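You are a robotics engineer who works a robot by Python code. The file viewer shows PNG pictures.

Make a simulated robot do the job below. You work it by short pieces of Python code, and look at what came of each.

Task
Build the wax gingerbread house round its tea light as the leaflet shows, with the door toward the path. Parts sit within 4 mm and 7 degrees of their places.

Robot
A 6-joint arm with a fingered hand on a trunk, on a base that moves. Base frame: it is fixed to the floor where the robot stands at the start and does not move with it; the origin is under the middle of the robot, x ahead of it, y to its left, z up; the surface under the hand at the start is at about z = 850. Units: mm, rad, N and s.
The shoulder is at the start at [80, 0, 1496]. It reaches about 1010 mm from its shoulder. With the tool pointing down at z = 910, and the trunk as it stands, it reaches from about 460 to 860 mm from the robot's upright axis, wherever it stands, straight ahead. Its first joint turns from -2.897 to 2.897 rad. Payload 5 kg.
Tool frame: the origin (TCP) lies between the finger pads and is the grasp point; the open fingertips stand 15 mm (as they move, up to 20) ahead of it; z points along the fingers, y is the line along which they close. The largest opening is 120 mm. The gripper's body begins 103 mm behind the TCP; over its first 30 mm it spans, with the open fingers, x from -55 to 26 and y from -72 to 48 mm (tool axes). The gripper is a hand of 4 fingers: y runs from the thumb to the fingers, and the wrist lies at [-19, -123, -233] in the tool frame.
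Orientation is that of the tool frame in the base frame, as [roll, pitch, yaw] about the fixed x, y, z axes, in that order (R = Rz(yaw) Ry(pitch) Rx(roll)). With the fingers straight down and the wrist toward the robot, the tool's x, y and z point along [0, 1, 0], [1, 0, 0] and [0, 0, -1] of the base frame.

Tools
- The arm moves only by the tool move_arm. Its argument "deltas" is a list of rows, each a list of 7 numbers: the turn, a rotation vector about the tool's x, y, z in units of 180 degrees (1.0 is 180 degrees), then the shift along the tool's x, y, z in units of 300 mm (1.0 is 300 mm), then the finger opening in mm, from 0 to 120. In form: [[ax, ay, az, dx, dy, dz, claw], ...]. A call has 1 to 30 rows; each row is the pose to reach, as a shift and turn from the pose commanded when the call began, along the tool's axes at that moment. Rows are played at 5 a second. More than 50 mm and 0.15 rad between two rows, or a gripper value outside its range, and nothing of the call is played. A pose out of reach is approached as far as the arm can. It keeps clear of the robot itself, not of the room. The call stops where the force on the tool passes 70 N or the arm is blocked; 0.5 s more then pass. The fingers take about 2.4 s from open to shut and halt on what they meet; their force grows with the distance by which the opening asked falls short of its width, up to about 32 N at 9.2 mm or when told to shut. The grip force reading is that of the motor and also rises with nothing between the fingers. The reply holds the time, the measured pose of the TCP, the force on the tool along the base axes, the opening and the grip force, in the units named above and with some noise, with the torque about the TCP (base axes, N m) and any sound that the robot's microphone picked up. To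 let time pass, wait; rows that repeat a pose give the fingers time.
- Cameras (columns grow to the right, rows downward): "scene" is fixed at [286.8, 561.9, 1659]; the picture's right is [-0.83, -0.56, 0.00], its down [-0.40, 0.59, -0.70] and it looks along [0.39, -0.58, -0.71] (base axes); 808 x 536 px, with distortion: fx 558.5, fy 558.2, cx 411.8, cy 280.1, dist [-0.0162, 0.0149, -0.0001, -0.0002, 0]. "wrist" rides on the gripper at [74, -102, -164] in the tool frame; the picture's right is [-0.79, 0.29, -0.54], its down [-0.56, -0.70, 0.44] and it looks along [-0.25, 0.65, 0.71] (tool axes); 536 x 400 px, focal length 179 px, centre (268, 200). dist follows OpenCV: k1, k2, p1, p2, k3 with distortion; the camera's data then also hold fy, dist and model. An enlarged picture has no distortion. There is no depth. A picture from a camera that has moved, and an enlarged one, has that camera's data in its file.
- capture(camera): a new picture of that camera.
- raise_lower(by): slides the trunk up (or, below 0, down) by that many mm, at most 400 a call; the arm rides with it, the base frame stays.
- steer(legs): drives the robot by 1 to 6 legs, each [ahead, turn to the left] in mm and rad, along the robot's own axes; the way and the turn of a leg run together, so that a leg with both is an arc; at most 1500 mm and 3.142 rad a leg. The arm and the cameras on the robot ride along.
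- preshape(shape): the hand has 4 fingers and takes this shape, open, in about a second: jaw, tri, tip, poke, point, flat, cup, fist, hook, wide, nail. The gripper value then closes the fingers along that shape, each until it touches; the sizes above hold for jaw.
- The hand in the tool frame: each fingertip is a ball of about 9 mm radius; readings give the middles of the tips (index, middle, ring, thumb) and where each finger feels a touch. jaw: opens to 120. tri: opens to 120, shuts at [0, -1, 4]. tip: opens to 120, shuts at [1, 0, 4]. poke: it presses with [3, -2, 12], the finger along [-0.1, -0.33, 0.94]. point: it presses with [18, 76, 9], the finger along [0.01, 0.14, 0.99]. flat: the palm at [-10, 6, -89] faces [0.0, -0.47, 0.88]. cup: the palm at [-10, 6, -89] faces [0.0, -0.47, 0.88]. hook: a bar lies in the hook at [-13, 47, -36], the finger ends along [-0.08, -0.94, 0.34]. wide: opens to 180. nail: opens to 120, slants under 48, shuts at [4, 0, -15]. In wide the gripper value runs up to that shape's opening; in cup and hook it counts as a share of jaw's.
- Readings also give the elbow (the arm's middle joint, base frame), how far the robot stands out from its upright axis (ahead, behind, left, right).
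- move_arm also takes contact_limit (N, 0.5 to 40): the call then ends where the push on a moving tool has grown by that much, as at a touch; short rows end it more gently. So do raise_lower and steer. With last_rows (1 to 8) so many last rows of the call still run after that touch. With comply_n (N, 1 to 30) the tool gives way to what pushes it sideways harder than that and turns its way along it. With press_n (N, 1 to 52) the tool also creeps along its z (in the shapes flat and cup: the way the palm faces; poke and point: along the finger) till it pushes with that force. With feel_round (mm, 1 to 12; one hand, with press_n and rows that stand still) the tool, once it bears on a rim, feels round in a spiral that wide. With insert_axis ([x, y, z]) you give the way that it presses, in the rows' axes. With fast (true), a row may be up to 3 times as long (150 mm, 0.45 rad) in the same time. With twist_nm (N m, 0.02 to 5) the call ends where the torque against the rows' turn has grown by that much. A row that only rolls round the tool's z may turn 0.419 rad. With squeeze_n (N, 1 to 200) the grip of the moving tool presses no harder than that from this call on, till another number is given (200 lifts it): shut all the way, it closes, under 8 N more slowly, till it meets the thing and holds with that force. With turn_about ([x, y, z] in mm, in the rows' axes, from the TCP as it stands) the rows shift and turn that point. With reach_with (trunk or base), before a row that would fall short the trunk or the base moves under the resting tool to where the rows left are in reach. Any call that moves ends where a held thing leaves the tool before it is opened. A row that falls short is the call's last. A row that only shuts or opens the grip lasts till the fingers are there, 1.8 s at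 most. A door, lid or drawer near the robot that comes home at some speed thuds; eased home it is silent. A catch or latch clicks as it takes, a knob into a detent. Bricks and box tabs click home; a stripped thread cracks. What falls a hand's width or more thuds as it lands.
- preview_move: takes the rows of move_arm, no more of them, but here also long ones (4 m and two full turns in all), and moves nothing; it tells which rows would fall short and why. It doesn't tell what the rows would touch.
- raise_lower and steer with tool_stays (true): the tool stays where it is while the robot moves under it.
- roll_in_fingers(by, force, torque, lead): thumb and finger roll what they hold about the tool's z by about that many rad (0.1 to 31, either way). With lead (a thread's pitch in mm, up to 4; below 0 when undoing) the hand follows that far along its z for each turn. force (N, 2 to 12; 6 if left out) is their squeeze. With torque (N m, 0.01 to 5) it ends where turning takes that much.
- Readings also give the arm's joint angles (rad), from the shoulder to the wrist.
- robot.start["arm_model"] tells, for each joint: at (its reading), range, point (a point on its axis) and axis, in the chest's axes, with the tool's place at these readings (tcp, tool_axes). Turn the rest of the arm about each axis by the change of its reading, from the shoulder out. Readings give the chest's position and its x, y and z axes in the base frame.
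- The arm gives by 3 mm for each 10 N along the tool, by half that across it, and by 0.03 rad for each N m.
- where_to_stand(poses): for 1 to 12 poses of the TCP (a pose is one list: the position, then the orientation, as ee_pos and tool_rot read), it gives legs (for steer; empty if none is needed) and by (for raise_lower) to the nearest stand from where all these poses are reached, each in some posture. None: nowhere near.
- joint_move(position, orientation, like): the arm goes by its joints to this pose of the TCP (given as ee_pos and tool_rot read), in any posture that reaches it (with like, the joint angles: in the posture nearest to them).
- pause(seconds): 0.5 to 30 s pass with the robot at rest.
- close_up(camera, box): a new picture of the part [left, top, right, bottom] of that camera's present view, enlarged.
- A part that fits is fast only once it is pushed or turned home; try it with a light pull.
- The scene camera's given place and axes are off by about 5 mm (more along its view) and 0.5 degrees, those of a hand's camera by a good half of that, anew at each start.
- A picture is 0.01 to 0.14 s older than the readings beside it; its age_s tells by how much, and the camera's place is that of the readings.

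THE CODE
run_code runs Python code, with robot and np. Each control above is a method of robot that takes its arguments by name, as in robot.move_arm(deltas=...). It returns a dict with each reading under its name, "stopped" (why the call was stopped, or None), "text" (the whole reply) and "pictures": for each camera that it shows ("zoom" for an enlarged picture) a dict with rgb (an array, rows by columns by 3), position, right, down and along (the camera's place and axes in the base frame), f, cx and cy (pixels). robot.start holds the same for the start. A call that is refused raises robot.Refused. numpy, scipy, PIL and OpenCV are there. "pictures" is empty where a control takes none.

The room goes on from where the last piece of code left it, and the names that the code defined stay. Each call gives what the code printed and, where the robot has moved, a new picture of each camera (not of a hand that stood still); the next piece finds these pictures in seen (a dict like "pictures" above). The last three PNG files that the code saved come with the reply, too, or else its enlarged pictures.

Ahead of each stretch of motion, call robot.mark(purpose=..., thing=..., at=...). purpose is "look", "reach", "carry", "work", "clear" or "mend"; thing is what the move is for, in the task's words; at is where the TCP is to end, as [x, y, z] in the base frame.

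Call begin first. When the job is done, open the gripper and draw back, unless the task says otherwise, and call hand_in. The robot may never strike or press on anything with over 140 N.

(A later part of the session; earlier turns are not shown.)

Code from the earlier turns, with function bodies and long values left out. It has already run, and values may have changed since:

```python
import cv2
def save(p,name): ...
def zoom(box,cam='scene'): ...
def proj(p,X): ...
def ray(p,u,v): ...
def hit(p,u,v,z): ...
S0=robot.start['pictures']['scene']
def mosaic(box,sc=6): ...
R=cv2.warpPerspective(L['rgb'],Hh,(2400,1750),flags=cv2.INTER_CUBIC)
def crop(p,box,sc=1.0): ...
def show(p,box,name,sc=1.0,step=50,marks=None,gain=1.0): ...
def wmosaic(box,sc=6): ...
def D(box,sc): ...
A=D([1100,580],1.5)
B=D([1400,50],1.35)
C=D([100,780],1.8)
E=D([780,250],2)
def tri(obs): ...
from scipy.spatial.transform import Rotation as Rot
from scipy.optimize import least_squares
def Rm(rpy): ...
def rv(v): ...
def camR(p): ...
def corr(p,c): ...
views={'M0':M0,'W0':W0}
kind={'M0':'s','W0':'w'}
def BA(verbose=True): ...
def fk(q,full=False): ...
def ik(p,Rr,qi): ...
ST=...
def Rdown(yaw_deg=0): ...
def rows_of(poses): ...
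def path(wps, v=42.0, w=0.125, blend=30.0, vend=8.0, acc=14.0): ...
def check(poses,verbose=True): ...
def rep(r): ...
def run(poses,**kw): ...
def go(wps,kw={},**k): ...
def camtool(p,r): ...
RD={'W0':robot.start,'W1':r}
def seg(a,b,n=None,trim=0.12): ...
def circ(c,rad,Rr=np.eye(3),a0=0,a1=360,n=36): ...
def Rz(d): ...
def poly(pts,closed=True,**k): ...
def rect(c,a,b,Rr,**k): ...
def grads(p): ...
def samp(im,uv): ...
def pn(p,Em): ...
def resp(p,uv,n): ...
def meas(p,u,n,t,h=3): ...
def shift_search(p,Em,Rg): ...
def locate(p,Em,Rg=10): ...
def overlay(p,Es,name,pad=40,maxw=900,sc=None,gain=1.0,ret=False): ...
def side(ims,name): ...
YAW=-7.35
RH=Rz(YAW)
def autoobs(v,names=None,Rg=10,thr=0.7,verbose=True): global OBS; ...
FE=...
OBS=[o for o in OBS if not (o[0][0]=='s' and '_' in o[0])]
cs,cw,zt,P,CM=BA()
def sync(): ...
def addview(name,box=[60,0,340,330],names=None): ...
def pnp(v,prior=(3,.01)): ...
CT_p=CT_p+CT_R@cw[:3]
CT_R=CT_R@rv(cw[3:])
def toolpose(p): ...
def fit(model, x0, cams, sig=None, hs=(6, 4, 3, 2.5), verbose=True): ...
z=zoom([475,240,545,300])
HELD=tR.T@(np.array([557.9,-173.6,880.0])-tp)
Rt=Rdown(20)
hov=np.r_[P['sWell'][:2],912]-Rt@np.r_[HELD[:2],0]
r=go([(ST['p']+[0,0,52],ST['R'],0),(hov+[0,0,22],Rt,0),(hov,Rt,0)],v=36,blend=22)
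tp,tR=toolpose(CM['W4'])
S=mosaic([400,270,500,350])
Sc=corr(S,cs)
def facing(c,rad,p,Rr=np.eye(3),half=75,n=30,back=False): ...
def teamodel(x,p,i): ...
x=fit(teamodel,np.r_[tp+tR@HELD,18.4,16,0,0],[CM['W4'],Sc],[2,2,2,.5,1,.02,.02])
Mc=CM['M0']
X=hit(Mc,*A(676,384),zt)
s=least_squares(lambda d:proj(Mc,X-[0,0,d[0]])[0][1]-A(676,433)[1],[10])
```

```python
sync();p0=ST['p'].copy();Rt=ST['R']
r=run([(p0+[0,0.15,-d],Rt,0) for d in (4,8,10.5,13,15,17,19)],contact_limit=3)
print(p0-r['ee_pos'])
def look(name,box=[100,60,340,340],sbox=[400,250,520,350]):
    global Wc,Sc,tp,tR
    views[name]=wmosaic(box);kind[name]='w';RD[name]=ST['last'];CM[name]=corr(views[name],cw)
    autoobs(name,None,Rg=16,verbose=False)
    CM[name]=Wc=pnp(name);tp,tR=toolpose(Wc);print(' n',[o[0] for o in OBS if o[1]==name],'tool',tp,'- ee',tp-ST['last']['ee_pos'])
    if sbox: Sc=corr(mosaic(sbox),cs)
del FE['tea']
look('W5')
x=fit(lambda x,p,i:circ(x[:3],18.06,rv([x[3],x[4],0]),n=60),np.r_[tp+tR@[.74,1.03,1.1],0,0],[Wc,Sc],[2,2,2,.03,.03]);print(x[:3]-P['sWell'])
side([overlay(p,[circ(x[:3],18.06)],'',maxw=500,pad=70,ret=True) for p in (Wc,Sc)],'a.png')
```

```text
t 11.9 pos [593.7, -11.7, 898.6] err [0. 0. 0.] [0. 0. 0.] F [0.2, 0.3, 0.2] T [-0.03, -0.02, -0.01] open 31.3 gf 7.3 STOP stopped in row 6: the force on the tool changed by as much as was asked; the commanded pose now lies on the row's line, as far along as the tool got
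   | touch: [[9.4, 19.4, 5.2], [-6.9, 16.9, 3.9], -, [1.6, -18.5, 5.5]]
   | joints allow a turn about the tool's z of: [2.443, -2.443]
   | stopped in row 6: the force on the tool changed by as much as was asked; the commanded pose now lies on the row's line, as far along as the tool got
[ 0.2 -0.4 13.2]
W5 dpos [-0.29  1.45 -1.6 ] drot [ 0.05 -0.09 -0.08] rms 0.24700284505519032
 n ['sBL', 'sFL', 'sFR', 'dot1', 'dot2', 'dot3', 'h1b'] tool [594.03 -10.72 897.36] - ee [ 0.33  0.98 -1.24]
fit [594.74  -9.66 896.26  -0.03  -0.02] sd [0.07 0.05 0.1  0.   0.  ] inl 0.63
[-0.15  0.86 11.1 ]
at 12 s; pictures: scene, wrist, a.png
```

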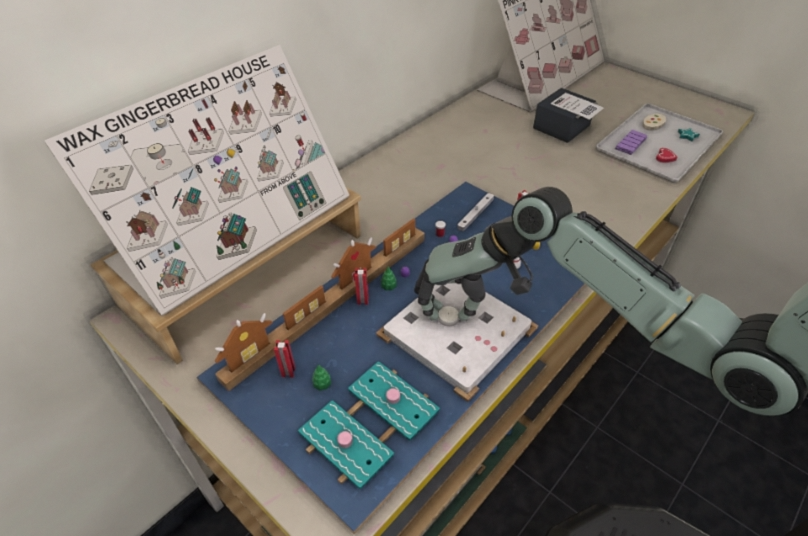

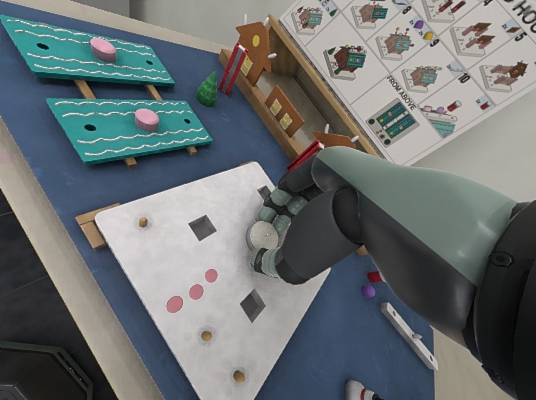

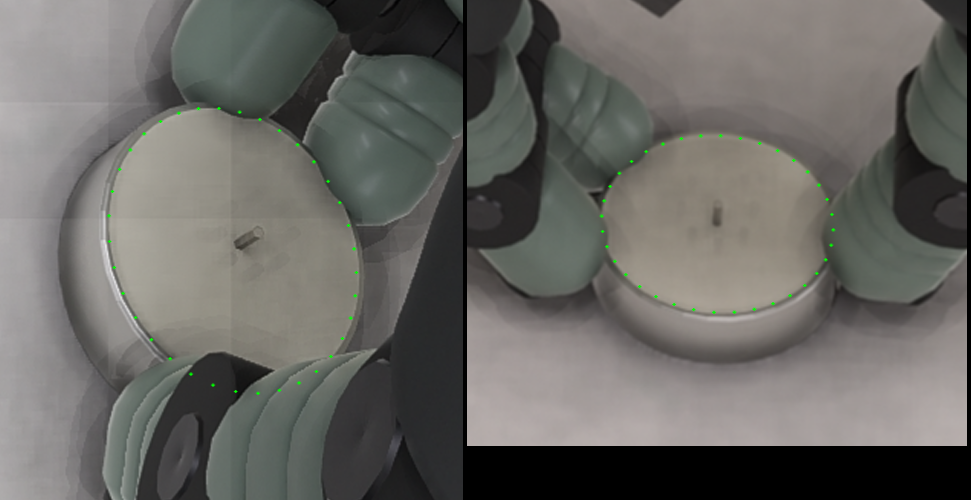

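```python
ZM=862.8
def box_edges(c,dims,Rr,p,sil_only=False,trim=0.15,faces=None):
    # visible edges of a box centred at c
    h=np.array(dims)/2;d=Rr.T@(p['position']-c);out=[]
    for ax in range(3):
        a,b=[k for k in range(3) if k!=ax]
        for sa in (1,-1):
            for sb in (1,-1):
                va=sa*d[a]>h[a];vb=sb*d[b]>h[b]
                if (va!=vb) or (va and vb and not sil_only):
                    e=np.zeros(3);e[a]=sa*h[a];e[b]=sb*h[b];e0=e.copy();e1=e.copy();e0[ax]=-h[ax];e1[ax]=h[ax]
                    out.append((c+Rr@e0,c+Rr@e1))
    return out
def raybox(o,X,c,dims,Rr,eps=0.25):
    # True where the sight line from o to X is blocked by the box
    h=np.array(dims)/2-eps;ol=Rr.T@(o-c);dl=(X-o)@Rr
    with np.errstate(divide='ignore',invalid='ignore'):
        t1=(-h-ol)/dl;t2=(h-ol)/dl
    tn=np.minimum(t1,t2).max(1);tf=np.maximum(t1,t2).min(1);return (tn<tf)&(tn<1)&(tf>0)
PD=dict(a=9.9,g=4.0,k=4.9,h=79.)
def post_boxes(d): 
    w=d['a']-d['g'];m=(d['a']+d['g'])/2
    return [(np.array([sx*m,sy*m,-d['h']/2]),[w,w,d['h']]) for sx in (1,-1) for sy in (1,-1)]+[(np.array([0,0,-d['h']/2]),[2*d['k'],2*d['k'],d['h']])]
def boxes_model(bxs,c,Rr,p,ref=None,sil_only=True):
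    # local edge samples, chosen at a reference pose, so that their number stays fixed
    out=[]
    pl=dict(position=Rr.T@(p['position']-c))
    for bc,dm in bxs:
        for a,b in box_edges(bc,dm,np.eye(3),pl,sil_only): out.append(seg(a,b,n=4 if np.linalg.norm(a-b)<14 else 20,trim=0.25 if np.linalg.norm(a-b)<14 else 0.06))
    Em=np.vstack(out);hid=np.zeros(len(Em),bool)
    for bc,dm in bxs: hid|=raybox(pl['position'],Em[:,:3],bc,dm,np.eye(3))
    return Em[~hid]
def xf(Em,c,Rr): return np.c_[Em[:,:3]@Rr.T+c,Em[:,3:]@Rr.T]
def fitrigid(loc,c,Rr,cams,sig=(3,3,3,.03,.03,.06),hs=(6,4,3,2.5),verbose=False):
    Ls=[loc(c,Rr,p) for p in cams]
    x=fit(lambda x,p,i:xf(Ls[i],c+x[:3],rv(x[3:])@Rr),np.zeros(6),cams,sig,hs,verbose)
    return c+x[:3],rv(x[3:])@Rr
postloc=lambda c,Rr,p:boxes_model(post_boxes(PD),c,Rr,p)
def yawof(Rr): return np.degrees(np.arctan2(Rr[1,0],Rr[0,0]))
# first yaw from corner bars in the scene view
Mc=CM['M0']
for k,(a,b) in {'p1':(B(792,241),B(873,249)),'p2':(B(784,123),B(862,124)),'p3':(E(436,756),E(535,688)),'p4':(C(747,523),C(859,449))}.items():
    d=hit(Mc,*b,942)-hit(Mc,*a,942);print(k,np.linalg.norm(d)/2**.5,(np.degrees(np.arctan2(d[1],d[0]))-45+45)%90-45)
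    P[k+'yaw']=(np.degrees(np.arctan2(d[1],d[0])))%90-45
POST={}
for k,vs in {'p1':('M0','W0'),'p2':('M0','W0'),'p3':('M0','W0','W1'),'p4':('M0','W1','W2')}.items():
    c,Rr=fitrigid(postloc,P[k]*[1,1,0]+[0,0,941.8],Rz(P[k+'yaw']),[CM[v] for v in vs],sig=(2,2,2,.002,.002,.1),verbose=True);POST[k]=(c,Rr);print(k,c,yawof(Rr))
side([overlay(CM[v],[xf(postloc(*POST[k],CM[v]),*POST[k])],'',maxw=600,pad=20,ret=True) for k,v in (('p1','M0'),('p1','W0'),('p3','M0'),('p4','M0'))],'a.png')
```

```text
p1 14.198366405998415 -19.4588803632694
p2 14.198347927238665 -11.581656136055614
p3 14.161364780235623 35.20350125290639
p4 13.99627134223889 32.94510897315706
fit [-0.12 -0.05  0.15 -0.   -0.    0.  ] sd [0.06 0.05 0.08 0.   0.   0.  ] inl 0.63
p1 [ 593.44 -302.78  941.95] -19.235336297621714
fit [ 0.19  0.14 -0.03 -0.01  0.01  0.01] sd [0.06 0.05 0.09 0.   0.   0.  ] inl 0.59
p2 [ 617.97 -346.54  941.77] -11.210491789052176
fit [-0.05  0.17 -0.42 -0.   -0.   -0.01] sd [0.04 0.04 0.05 0.   0.   0.  ] inl 0.80
p3 [759.57  29.63 941.38] 34.409729463103076
fit [ 0.06  0.11 -0.67 -0.   -0.    0.  ] sd [0.04 0.04 0.04 0.   0.   0.  ] inl 0.76
p4 [763.32 230.97 941.13] 33.11642133988134
at 12 s; pictures: a.png
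```

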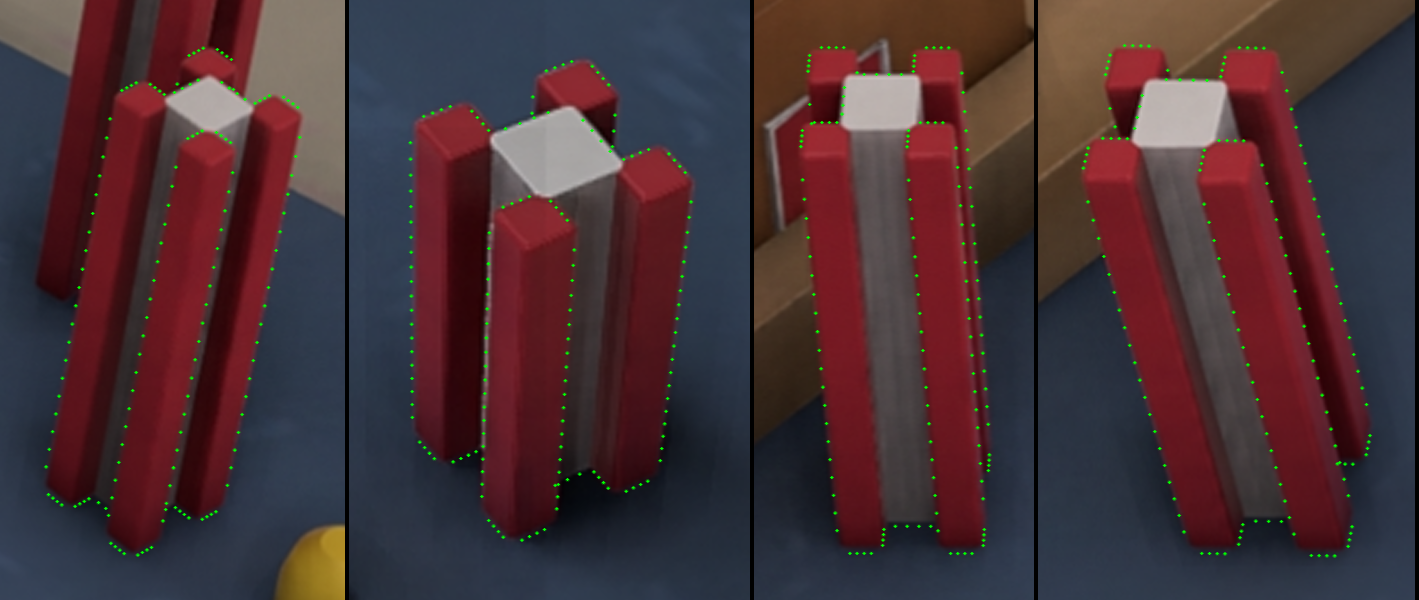

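```python
def onplane(p,uv,c,n):
    d=ray(p,*uv);return p['position']+d*((c-p['position'])@n)/(d@n)
U,V,Z=RH.T
# rack direction and face plane
c0=P['oc'];print('oc,pegtop,wallc along u',[ (P[k]-P['sWell'])@U for k in ('oc','pegtop','wallc','rack')])
def uv2(pt,off=0,c=None):
    X=onplane(Mc,pt,c0+off*U,U);return np.array([(X-P['sWell'])@V,X[2]]).round(1)
print('back gable',[uv2(C(*q)) for q in ((107,685),(306,323),(408,250),(711,243),(628,311),(205,620),(265,785),(676,472))])
print('pegs',[uv2(C(*q),3) for q in ((92,526),(172,535),(330,223),(347,275),(626,151),(592,227))])
print('door gable',[uv2(E(*q)) for q in ((158,801),(362,441),(446,377),(675,420),(602,484),(241,745),(262,935),(613,660))])
print('pegs',[uv2(E(*q),3) for q in ((167,632),(226,654),(387,345),(391,402),(616,314),(582,392))])
print('wall R',[uv2(E(*q)) for q in ((781,355),(1143,93),(790,538),(1143,268))])
print('wall L',[uv2(q) for q in (C(839,158),C(878,323),E(36,898),E(64,1075))])
print('posts uv',{k:(((c-P['sWell'])@U).round(1),((c-P['sWell'])@V).round(1)) for k,(c,_) in POST.items()})
S=corr(mosaic([400,235,500,335]),cs)
show(S,[0,0,600,600],'a.png',1.3,50);show(Wc,[750,500,1400,1400],'b.png',1,50)
```

```text
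oc,pegtop,wallc along u [np.float64(192.63189661534437), np.float64(196.22283356396917), np.float64(194.63591909321198), np.float64(182.78625054124308)]
back gable [array([347.1, 928. ]), array([300.8, 969.3]), array([282.7, 969.5]), array([235.6, 928.5]), array([252.1, 927. ]), array([330.3, 926.8]), array([331.1, 885. ]), array([252., 886.])]
pegs [array([339.3, 956.1]), array([329.2, 943.8]), array([291.3, 981. ]), array([291.4, 969.2]), array([243.6, 955.3]), array([252.5, 945.1])]
door gable [array([ 97.1, 928.4]), array([ 50.1, 970. ]), array([ 32.4, 970.9]), array([-14.9, 929.5]), array([  1.8, 927.2]), array([ 80.1, 927.6]), array([ 80.6, 885.4]), array([  2., 888.])]
pegs [array([ 88.9, 956.2]), array([ 78.4, 943.9]), array([ 40.8, 981.4]), array([ 41.1, 970. ]), array([ -6.4, 956.1]), array([  2. , 945.3])]
wall R [array([-39.4, 927. ]), array([-128. ,  926.6]), array([-39.8, 885.7]), array([-128.6,  887. ])]
wall L [array([210.5, 926.8]), array([210.8, 885.5]), array([122. , 926.8]), array([122.1, 887.1])]
posts uv {'p1': (np.float64(36.0), np.float64(-290.0)), 'p2': (np.float64(65.9), np.float64(-330.3)), 'p3': (np.float64(158.2), np.float64(60.9)), 'p4': (np.float64(136.2), np.float64(261.1))}
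at 12 s; pictures: a.png, b.png
```

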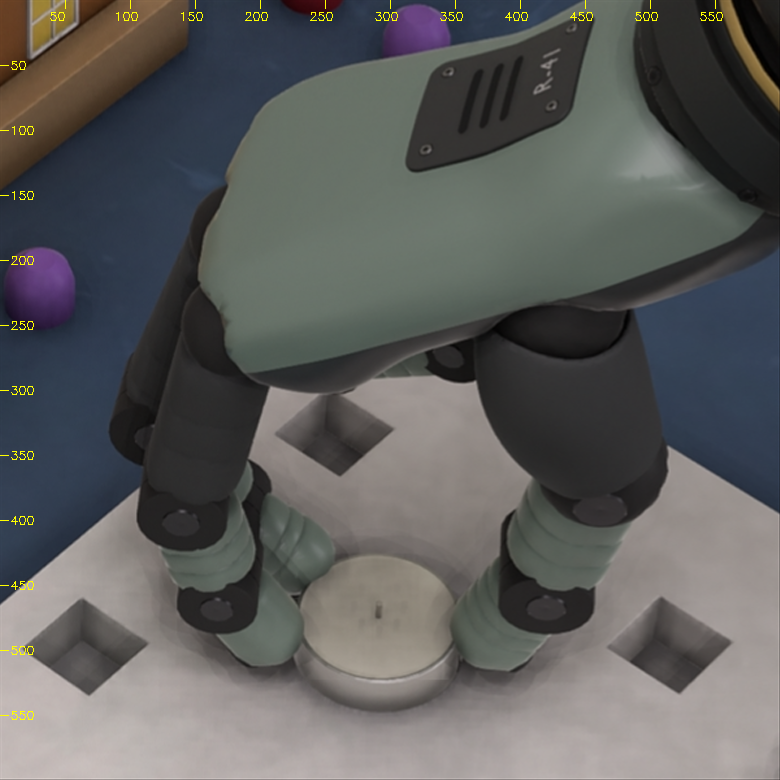

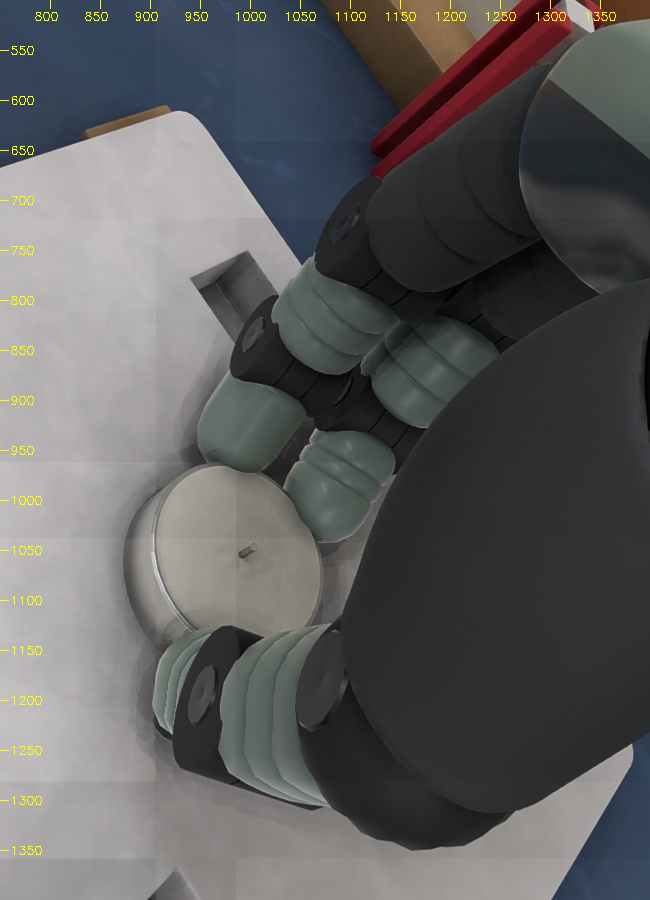

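```python
for k,a,b in (('iDIP',(217,608),(253,333)),('iPIP',(181,522),(347,220)),('tIP',(546,607),(203,695)),('tMP',(601,510),(322,682))):
    X,res=tri([(S,(a[0]/1.3,a[1]/1.3)),(Wc,(750+b[0],500+b[1]))]);print(k,tR.T@(X-tp),np.array(res))
print(ST['last']['fingertips'])
robot.mark(purpose='clear',thing='tea light',at=[594,-12,930])
sync();p0=ST['p'].copy();Rt=ST['R']
r=run([(p0+[0,0,0.5],Rt,38),(p0+[0,0,1],Rt,44)])
c,Rr=POST['p2'];Rp=Rdown(yawof(Rr))
robot.mark(purpose='reach',thing='corner post',at=[c[0],c[1],937])
r=go([(p0+[0,0,60],Rt,44),([600,-200,1000],Rdown(0),42),(c+[0,0,58],Rp,40),(c+[0,0,26],Rp,40)],blend=35)
print(r['fingertips'])
look('W6',[0,0,340,330],[410,290,490,345])
x=fit(lambda x,p,i:circ(x[:3],18.06,rv([x[3],x[4],0]),n=60),np.r_[P['sWell']+[0,0,1],0,0],[Sc],[.3,.3,5,.03,.03],hs=(12,8,5,3));print(x[:3]-P['sWell'])
overlay(Sc,[circ(x[:3],18.06)],'a.png',maxw=500)
overlay(Wc,[xf(postloc(*POST[k],Wc),*POST[k]) for k in ('p1','p2')],'b.png',maxw=600,pad=100)
```

```text
iDIP [ 21.24  34.52 -15.21] [0.02 0.02]
iPIP [ 23.48  42.8  -44.8 ] [0.26 0.26]
tIP [  9.02 -37.49 -22.64] [0.07 0.07]
tMP [ 13.52 -47.12 -62.77] [0.18 0.18]
[[12.6, 25.2, 4.2], [-11.4, 23.4, 3.0], [-32.5, -4.5, -78.3], [0.1, -25.5, 2.9]]
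t 13.8 pos [593.5, -11.8, 899.8] err [-0.2 -0.1  0.2] [-0.11 -0.04 -0.  ] F [-0.1, -0.2, 0.0] T [0.02, -0.01, -0.01] open 43.8 gf 0.1 
   | joints allow a turn about the tool's z of: [2.269, -2.269]
t 17.3 pos [617.8, -345.5, 968.8] err [-0.2  1.   1. ] [-0.05  0.04 -0.18] F [1.2, 1.2, -0.1] T [-0.01, 0.05, -0.01] open 41.2 gf 0.1 
   | joints allow a turn about the tool's z of: [2.443, -1.222]
[[12.0, 29.6, 5.5], [-10.3, 28.7, 4.6], [-32.9, -8.3, -65.8], [0.8, -30.4, 3.0]]
W6 dpos [ 0.92 -1.59 -1.53] drot [-0.12  0.02 -0.13] rms 0.023653003126316404
 n ['rh1', 'rh2'] tool [ 618.83 -346.11  967.26] - ee [ 1.03 -0.61 -1.54]
fit [592.57 -10.52 883.21  -0.02   0.15] sd [0.18 0.3  0.42 0.01 0.01] inl 0.48
[-2.31  0.   -1.96]
at 17 s; pictures: scene, wrist, a.png, b.png
```

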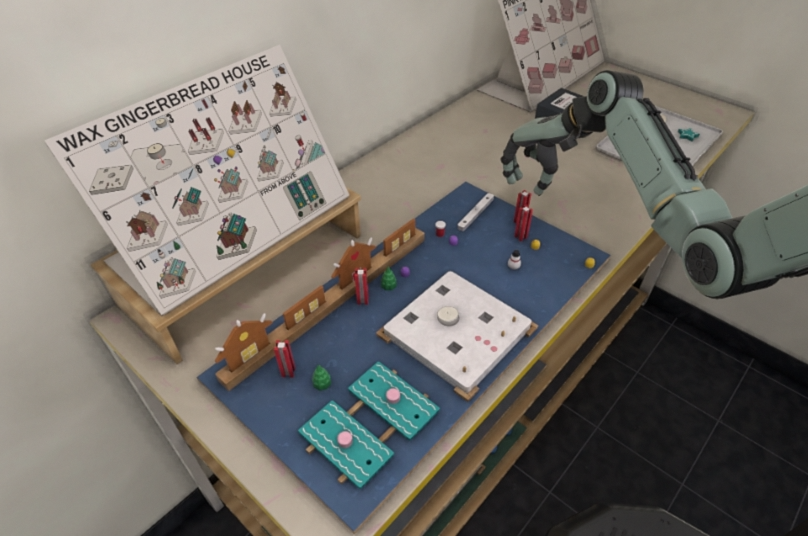

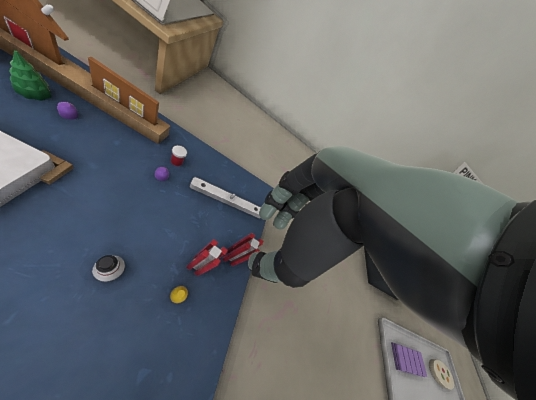

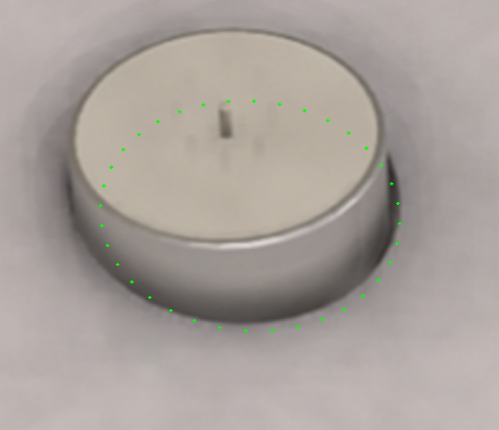

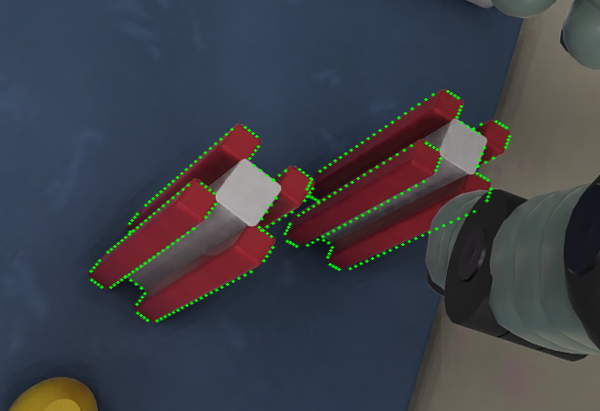

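```python
x=fit(lambda x,p,i:circ(x[:3],18.06,rv([x[3],x[4],0]),n=60),np.r_[P['sWell']+[0,0,11],0,0],[Sc],[.5,.5,5,.03,.03],hs=(12,8,5,3));print(x[:3]-P['sWell'],np.degrees(x[3:]))
i1=overlay(Sc,[circ(x[:3],18.06,rv([x[3],x[4],0])),FE['sWell'](P['sWell'])],'a.png',maxw=500,ret=True)
i2=cv2.resize(R[400:600,1080:1330],None,fx=2.4,fy=2.4,interpolation=cv2.INTER_CUBIC)
i3=cv2.resize(R[400:600,1560:1760],None,fx=2.4,fy=2.4,interpolation=cv2.INTER_CUBIC)
side([i1,i2,i3],'a.png')
side([cv2.resize(R[340:620,600:860],None,fx=2,fy=2,interpolation=cv2.INTER_CUBIC),cv2.resize(R[400:520,230:350],None,fx=4,fy=4,interpolation=cv2.INTER_CUBIC),crop(CM['W1'],[1190,830,1380,990],2.8)['rgb']],'b.png')
```

```text
fit [596.75 -10.57 895.33   0.05   0.15] sd [0.26 0.47 0.63 0.   0.  ] inl 0.92
[ 1.87 -0.05 10.16] [3.04 8.38]
at 17 s; pictures: a.png, b.png
```

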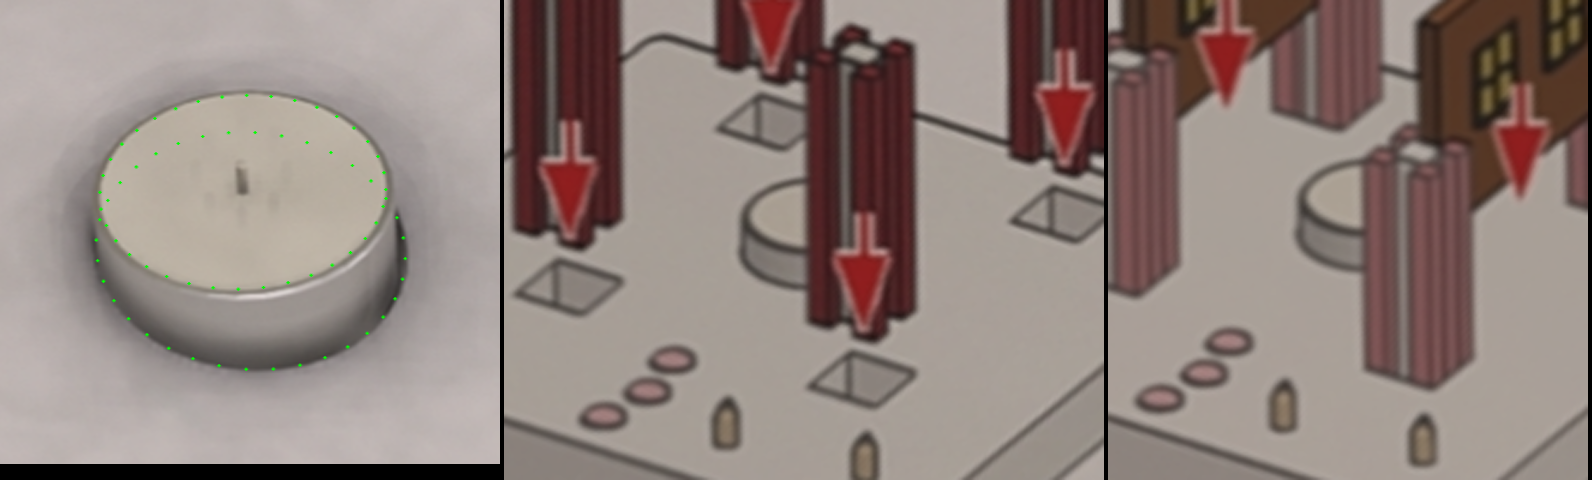

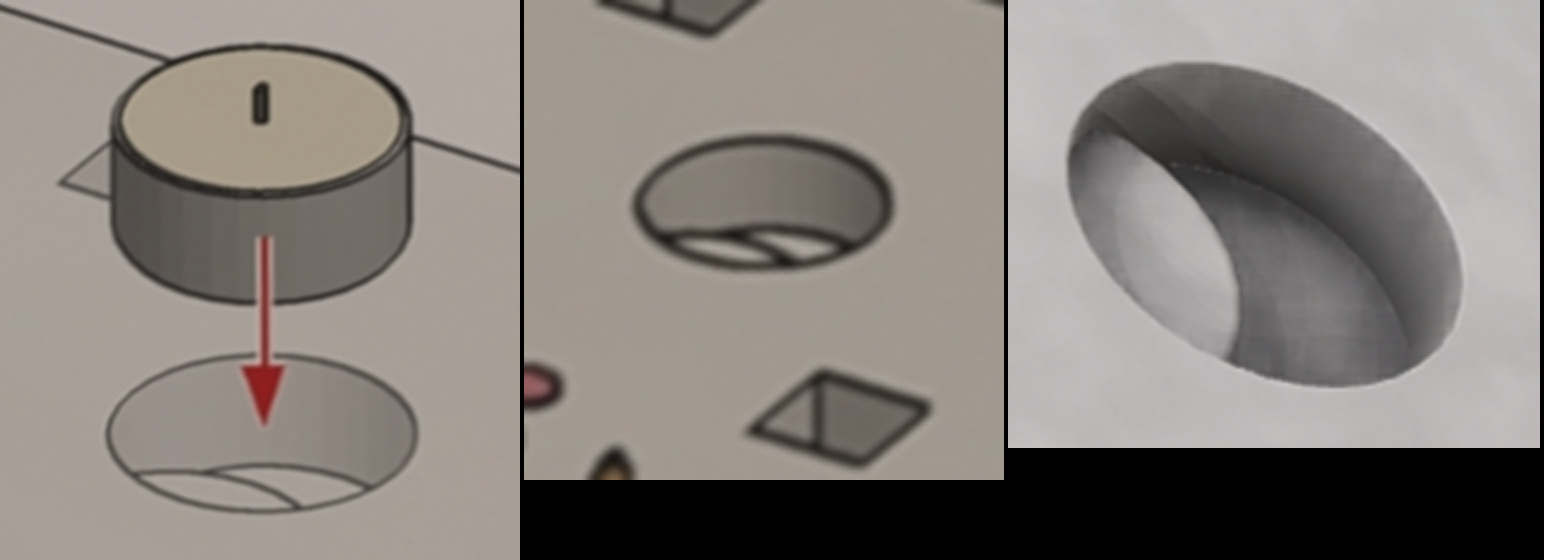

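```python
def lens(x,p,i): return circ(np.r_[P['sWell'][:2]+x[0]*U[:2]+x[1]*V[:2],zt-x[2]],x[3],RH,*[(-48,40),(-45,45),(-45,45)][i])
best=[]
cams=[CM['M0'],CM['W1'],CM['W2']]
x=fit(lens,[-22,0,6,19.6],cams,[5,2,5,3],hs=(14,10,6,4,3))
side([overlay(p,[lens(x,p,i),FE['sWell'](P['sWell'])],'',maxw=450,pad=15,ret=True) for i,p in enumerate(cams)],'a.png')
Sn=corr(mosaic([470,235,560,295]),cs)
side([crop(Sn,[0,0,540,360],1)['rgb'],crop(Wc,[480,1450,820,1790],1.1)['rgb']],'b.png')
print(ST['last']['fingertips'])
```

```text
fit [-22.     0.03   5.62  19.34] sd [0.28 0.06 0.06 0.25] inl 0.94
[[12.0, 29.6, 5.5], [-10.3, 28.7, 4.6], [-32.9, -8.3, -65.8], [0.8, -30.4, 3.0]]
at 17 s; pictures: a.png, b.png
```

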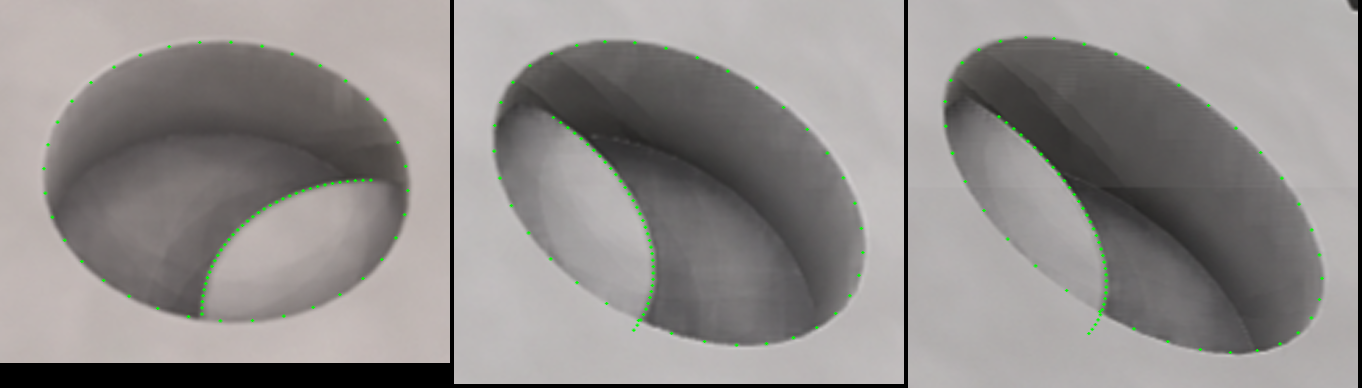

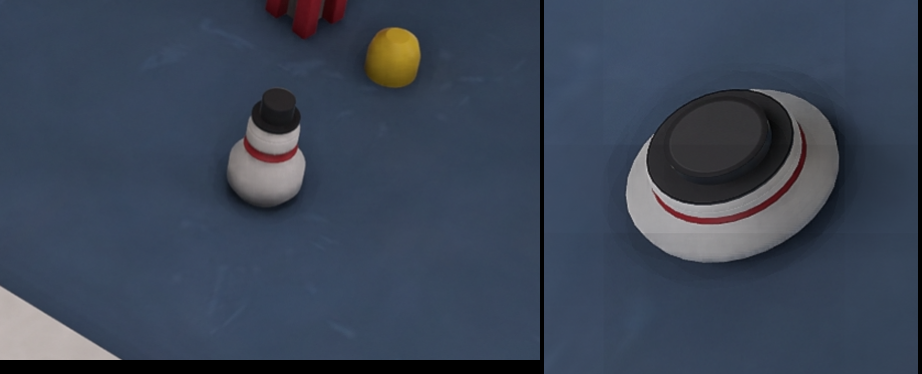

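```python
OFF=np.array([0.4,0.3,-1.4])  # world minus reading, typical
sync();Rt=Rdown(YAW)
tgt=P['sWell']-15.5*U+[0,0,13.5+6]-Rt@[0.5,-30,12.8]-OFF
robot.mark(purpose='mend',thing='tea light',at=(tgt-[0,0,9]).tolist())
r=go([([610,-290,990],Rdown(-10),41),(tgt+[0,-25,45],Rt,41),(tgt,Rt,41)],blend=35)
look('W7',[100,60,340,340],[410,270,500,345])
th=tp+tR@r['fingertips'][3];print('thumb',RH.T@(th-P['sWell']))
side([overlay(p,[circ(th,9,camR(p)),FE['sWell'](P['sWell'])],'',maxw=500,pad=50,ret=True) for p in (Wc,Sc)],'a.png')
```

```text
t 20.1 pos [608.5, -13.8, 918.6] err [-0.3 -0.6 -0.3] [-0.13 -0.13  0.09] F [1.3, -0.4, -0.9] T [-0.01, 0.01, -0.02] open 41.2 gf 0.1 
   | joints allow a turn about the tool's z of: [1.745, -2.793]
W7 dpos [ 0.51  0.58 -1.77] drot [-0.15 -0.25 -0.13] rms 0.2282507611926816
 n ['sBL', 'sFL', 'sFR', 'dot1'] tool [609.5  -13.44 916.36] - ee [ 1.    0.36 -2.24]
thumb [-15.51  -0.22  27.97]
at 20 s; pictures: scene, wrist, a.png
```

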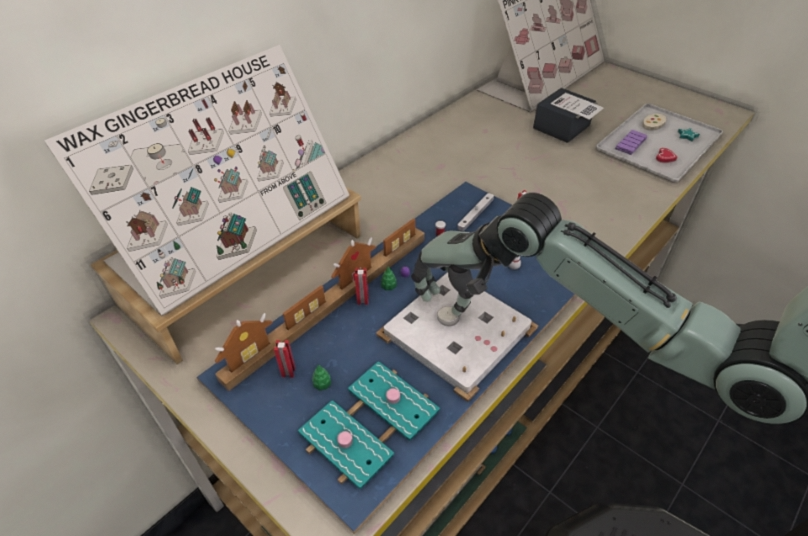

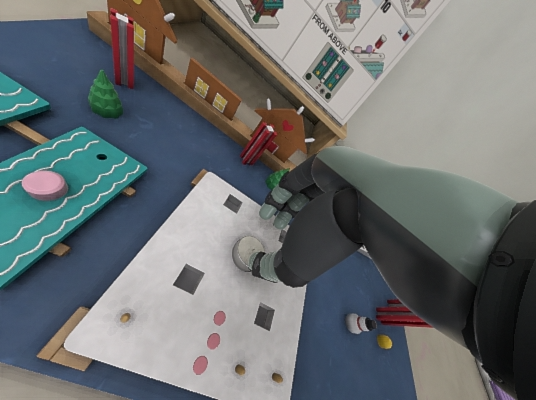

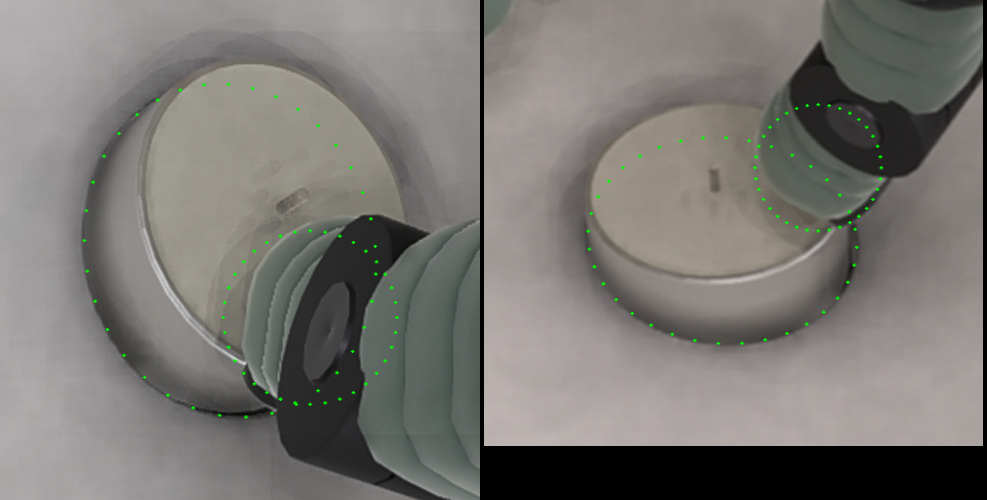

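```python
sync();p0=ST['p'].copy();Rt=ST['R']
r=run([(p0+[0,0,-d],Rt,41) for d in (4,7,9,11,12.5,14,15.5)],contact_limit=2.5)
print(p0-r['ee_pos'],r['fingertips'])
look('W8',[100,60,340,340],[410,270,500,345])
def teafit(cams,init=(0,0,10.5,0,0)):
    x=fit(lambda x,p,i:circ(x[:3],18.06,rv([x[3],x[4],0]),n=72),np.r_[P['sWell']+init[:3],init[3:]],cams,[1,1,3,.1,.1],hs=(10,7,5,3,2.5))
    n=rv([x[3],x[4],0])[:,2];print('tea top',RH.T@(x[:3]-P['sWell']),'tilt',np.degrees(np.arccos(n[2])),RH.T@n,'bottom',RH.T@(x[:3]-15*n-P['sWell']))
    side([overlay(p,[circ(x[:3],18.06,rv([x[3],x[4],0])),FE['sWell'](P['sWell'])],'',maxw=450,pad=30,ret=True) for p in cams],'a.png')
teafit([Wc,Sc])
```

```text
t 21.9 pos [608.7, -13.7, 907.9] err [0. 0. 0.] [0. 0. 0.] F [-0.9, 0.2, 0.0] T [-0.02, 0.02, 0.01] open 41.2 gf 0.1 STOP stopped in row 7: the force on the tool changed by as much as was asked; the commanded pose now lies on the row's line, as far along as the tool got
   | touch: [-, -, -, [-0.5, -31.6, 13.1]]
   | joints allow a turn about the tool's z of: [1.92, -2.967]
   | stopped in row 7: the force on the tool changed by as much as was asked; the commanded pose now lies on the row's line, as far along as the tool got
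[-0.2 -0.1 10.7] [[12.0, 29.6, 5.5], [-10.3, 28.7, 4.6], [-32.9, -8.3, -65.8], [0.8, -30.4, 3.0]]
W8 dpos [ 0.03  0.65 -1.82] drot [-0.17 -0.15 -0.05] rms 0.23276787470450097
 n ['sBL', 'sFL', 'sFR', 'dot1'] tool [609.57 -13.38 905.42] - ee [ 0.87  0.32 -2.48]
fit [595.54 -10.27 895.41  -0.    -0.03] sd [0.1 0.1 0.2 0.  0. ] inl 0.68
tea top [ 0.61  0.33 10.25] tilt 1.7950603098454625 [-0.03 -0.    1.  ] bottom [ 1.08  0.37 -4.74]
at 22 s; pictures: scene, wrist, a.png
```

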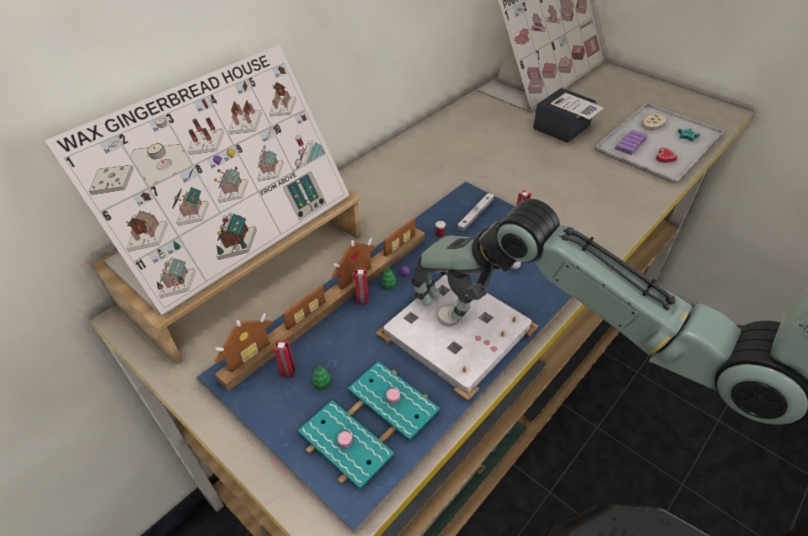

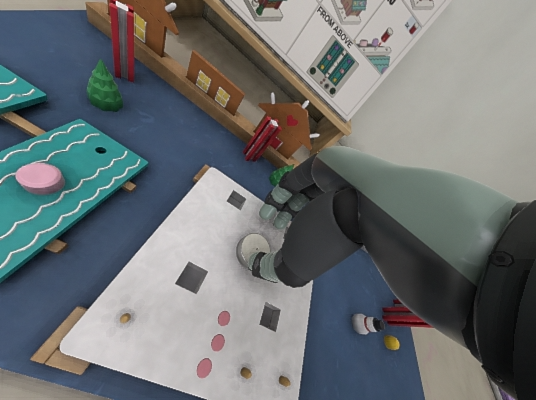

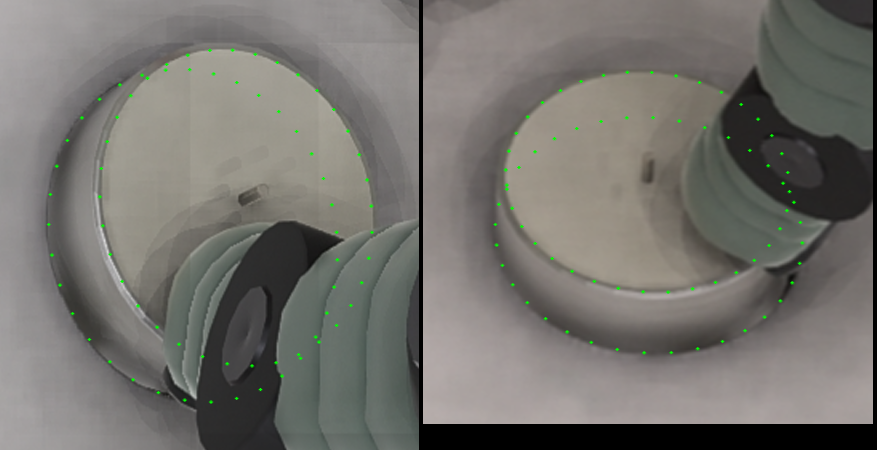

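```python
CT_p=CT_p+[0,0,2.3];OFF=np.array([0.6,0.3,0.])
sync();p0=ST['p'].copy();Rt=ST['R']
r=run([(p0+d,Rt,41) for d in ([0,0,-0.9],0.6*U+[0,0,-0.9],1.2*U+[0,0,-0.9],1.2*U+[0,0,-0.9],1.2*U+[0,0,0.5],1.2*U+[0,0,2],1.2*U+[0,0,5],1.2*U+[0,0,12],1.2*U+[0,0,22])])
look('W9',[100,60,340,340],[410,270,500,345])
teafit([Wc,Sc])
```

```text
t 24.1 pos [609.1, -14.9, 929.2] err [-0.8 -1.  -0.7] [-0.01 -0.11 -0.  ] F [-0.3, 0.8, -0.3] T [0.01, 0.02, 0.01] open 41.1 gf 0.0 
   | joints allow a turn about the tool's z of: [1.745, -2.269]
W9 dpos [ 1.06  1.88 -2.71] drot [-0.22 -0.21  0.04] rms 0.21965819331024228
 n ['sBL', 'sFL', 'sFR', 'dot1'] tool [610.34 -12.53 929.94] - ee [1.24 2.37 0.74]
fit [595.64 -10.41 895.2    0.01  -0.03] sd [0.08 0.09 0.19 0.01 0.01] inl 0.68
tea top [ 0.73  0.2  10.03] tilt 2.0797923969759644 [-0.03 -0.02  1.  ] bottom [ 1.21  0.47 -4.96]
at 24 s; pictures: scene, wrist, a.png
```

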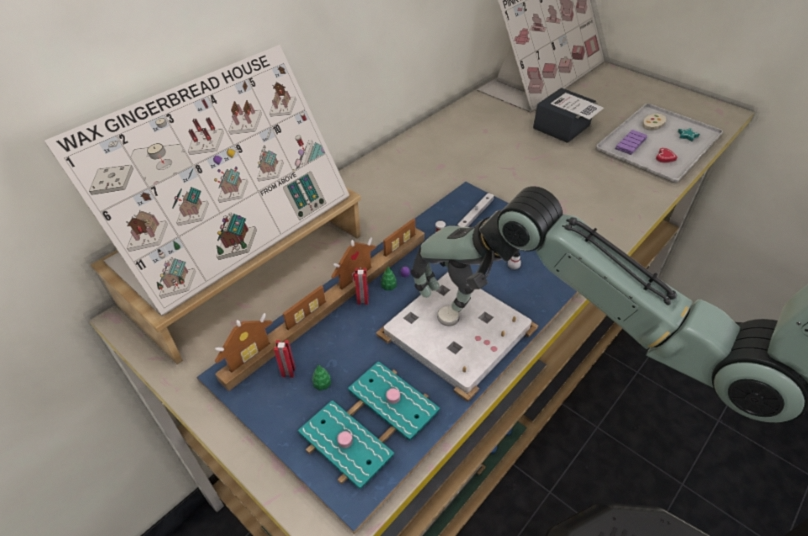

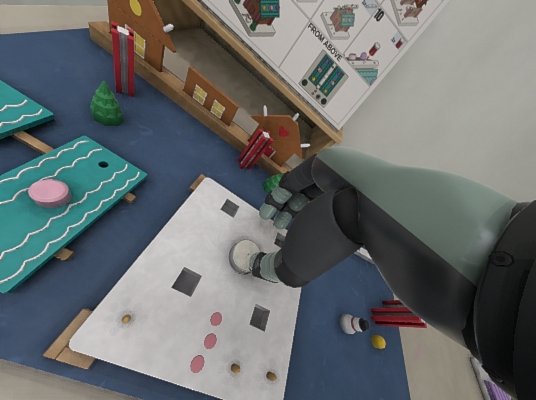

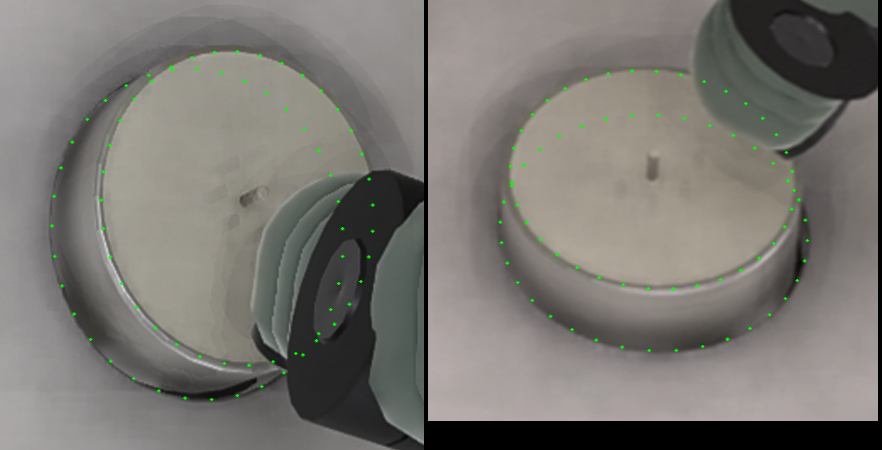

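```python
def around(X,w=60,h=60):
    u=proj(CM0,X)[0];return [int(u[0]-w/2),int(u[1]-h/2),int(u[0]+w/2),int(u[1]+h/2)]
CM0=corr(S0,cs)
def scene(X,w=60,h=60): return corr(mosaic(around(X,w,h)),cs)
# post dimensions from earlier views
PD=dict(a=9.8,g=4.0,k=4.9,h=78.)
cams=[CM['M0'],CM['W1'],CM['W2'],CM['W7'],CM['W9']]
c,Rr=POST['p4'];Ls=[postloc(c,Rr,p) for p in cams]
def pm(x,p,i):
    Lc=Ls[i].copy();ax=np.abs(Lc[:,:2]);Lc[:,:2]=np.sign(Lc[:,:2])*np.interp(ax,[0,PD['g'],PD['a']],[0,x[5],x[4]]);Lc[:,2]*=x[6]/PD['h']
    return xf(Lc,c+x[:3],Rz(x[3])@Rr)
x=fit(pm,[0,0,0,0,9.8,4,78],cams,[2,2,2,3,1,1,3])
Sx=scene(POST['p2'][0]-[0,0,40],70,80)
c,Rr=POST['p2'];print(fitrigid(postloc,c,Rr,[Sx],sig=(3,3,.3,.002,.002,.05),verbose=True)[0])
sync();Rp=Rdown(yawof(Rr));tgt=np.r_[c[:2],936]-OFF
robot.mark(purpose='reach',thing='corner post',at=tgt.tolist())
r=go([([606,-60,990],Rdown(-8),41),(tgt+[0,0,62],Rp,40),(tgt,Rp,38)],blend=30)
look('W10',[0,0,340,330],around(c-[0,0,30],80,90))
c2,R2=fitrigid(postloc,c,Rr,[Wc],sig=(2,2,.3,.002,.002,.03),verbose=True);print('post in tool',tR.T@(c2-tp),yawof(R2)-yawof(tR@Rdown(0).T))
side([overlay(p,[xf(postloc(c2,R2,p),c2,R2)],'',maxw=550,pad=90,ret=True) for p in (Wc,Sc)],'a.png');print(r['fingertips'])
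```

```text
fit [-0.   -0.06 -0.15  0.01  9.83  3.83 77.67] sd [0.02 0.02 0.05 0.13 0.01 0.02 0.07] inl 0.65
fit [1.58 1.75 0.   0.   0.02 0.13] sd [0.17 0.4  0.3  0.   0.   0.01] inl 0.22
[ 619.55 -344.79  941.78]
t 27.0 pos [618.5, -345.2, 935.4] err [ 1.1  1.6 -0.6] [0.35 0.32 0.34] F [0.5, 0.4, -0.2] T [0.0, -0.04, -0.02] open 38.9 gf 0.1 
   | joints allow a turn about the tool's z of: [2.269, -1.222]
W10 dpos [ 0.03 -0.4   0.04] drot [-0.06 -0.01 -0.05] rms 0.0005184337283026252
 n ['rh1'] tool [ 618.6  -346.29  937.97] - ee [ 0.1  -1.09  2.57]
fit [-0.43 -0.47  0.27  0.01 -0.   -0.02] sd [0.18 0.2  0.33 0.   0.   0.  ] inl 0.83
post in tool [-0.89 -0.92 -4.08] -1.544365821669638
[[10.8, 28.5, 4.8], [-10.3, 28.7, 4.6], [-32.7, -8.7, -64.9], [-0.5, -29.4, 3.3]]
at 27 s; pictures: scene, wrist, a.png
```

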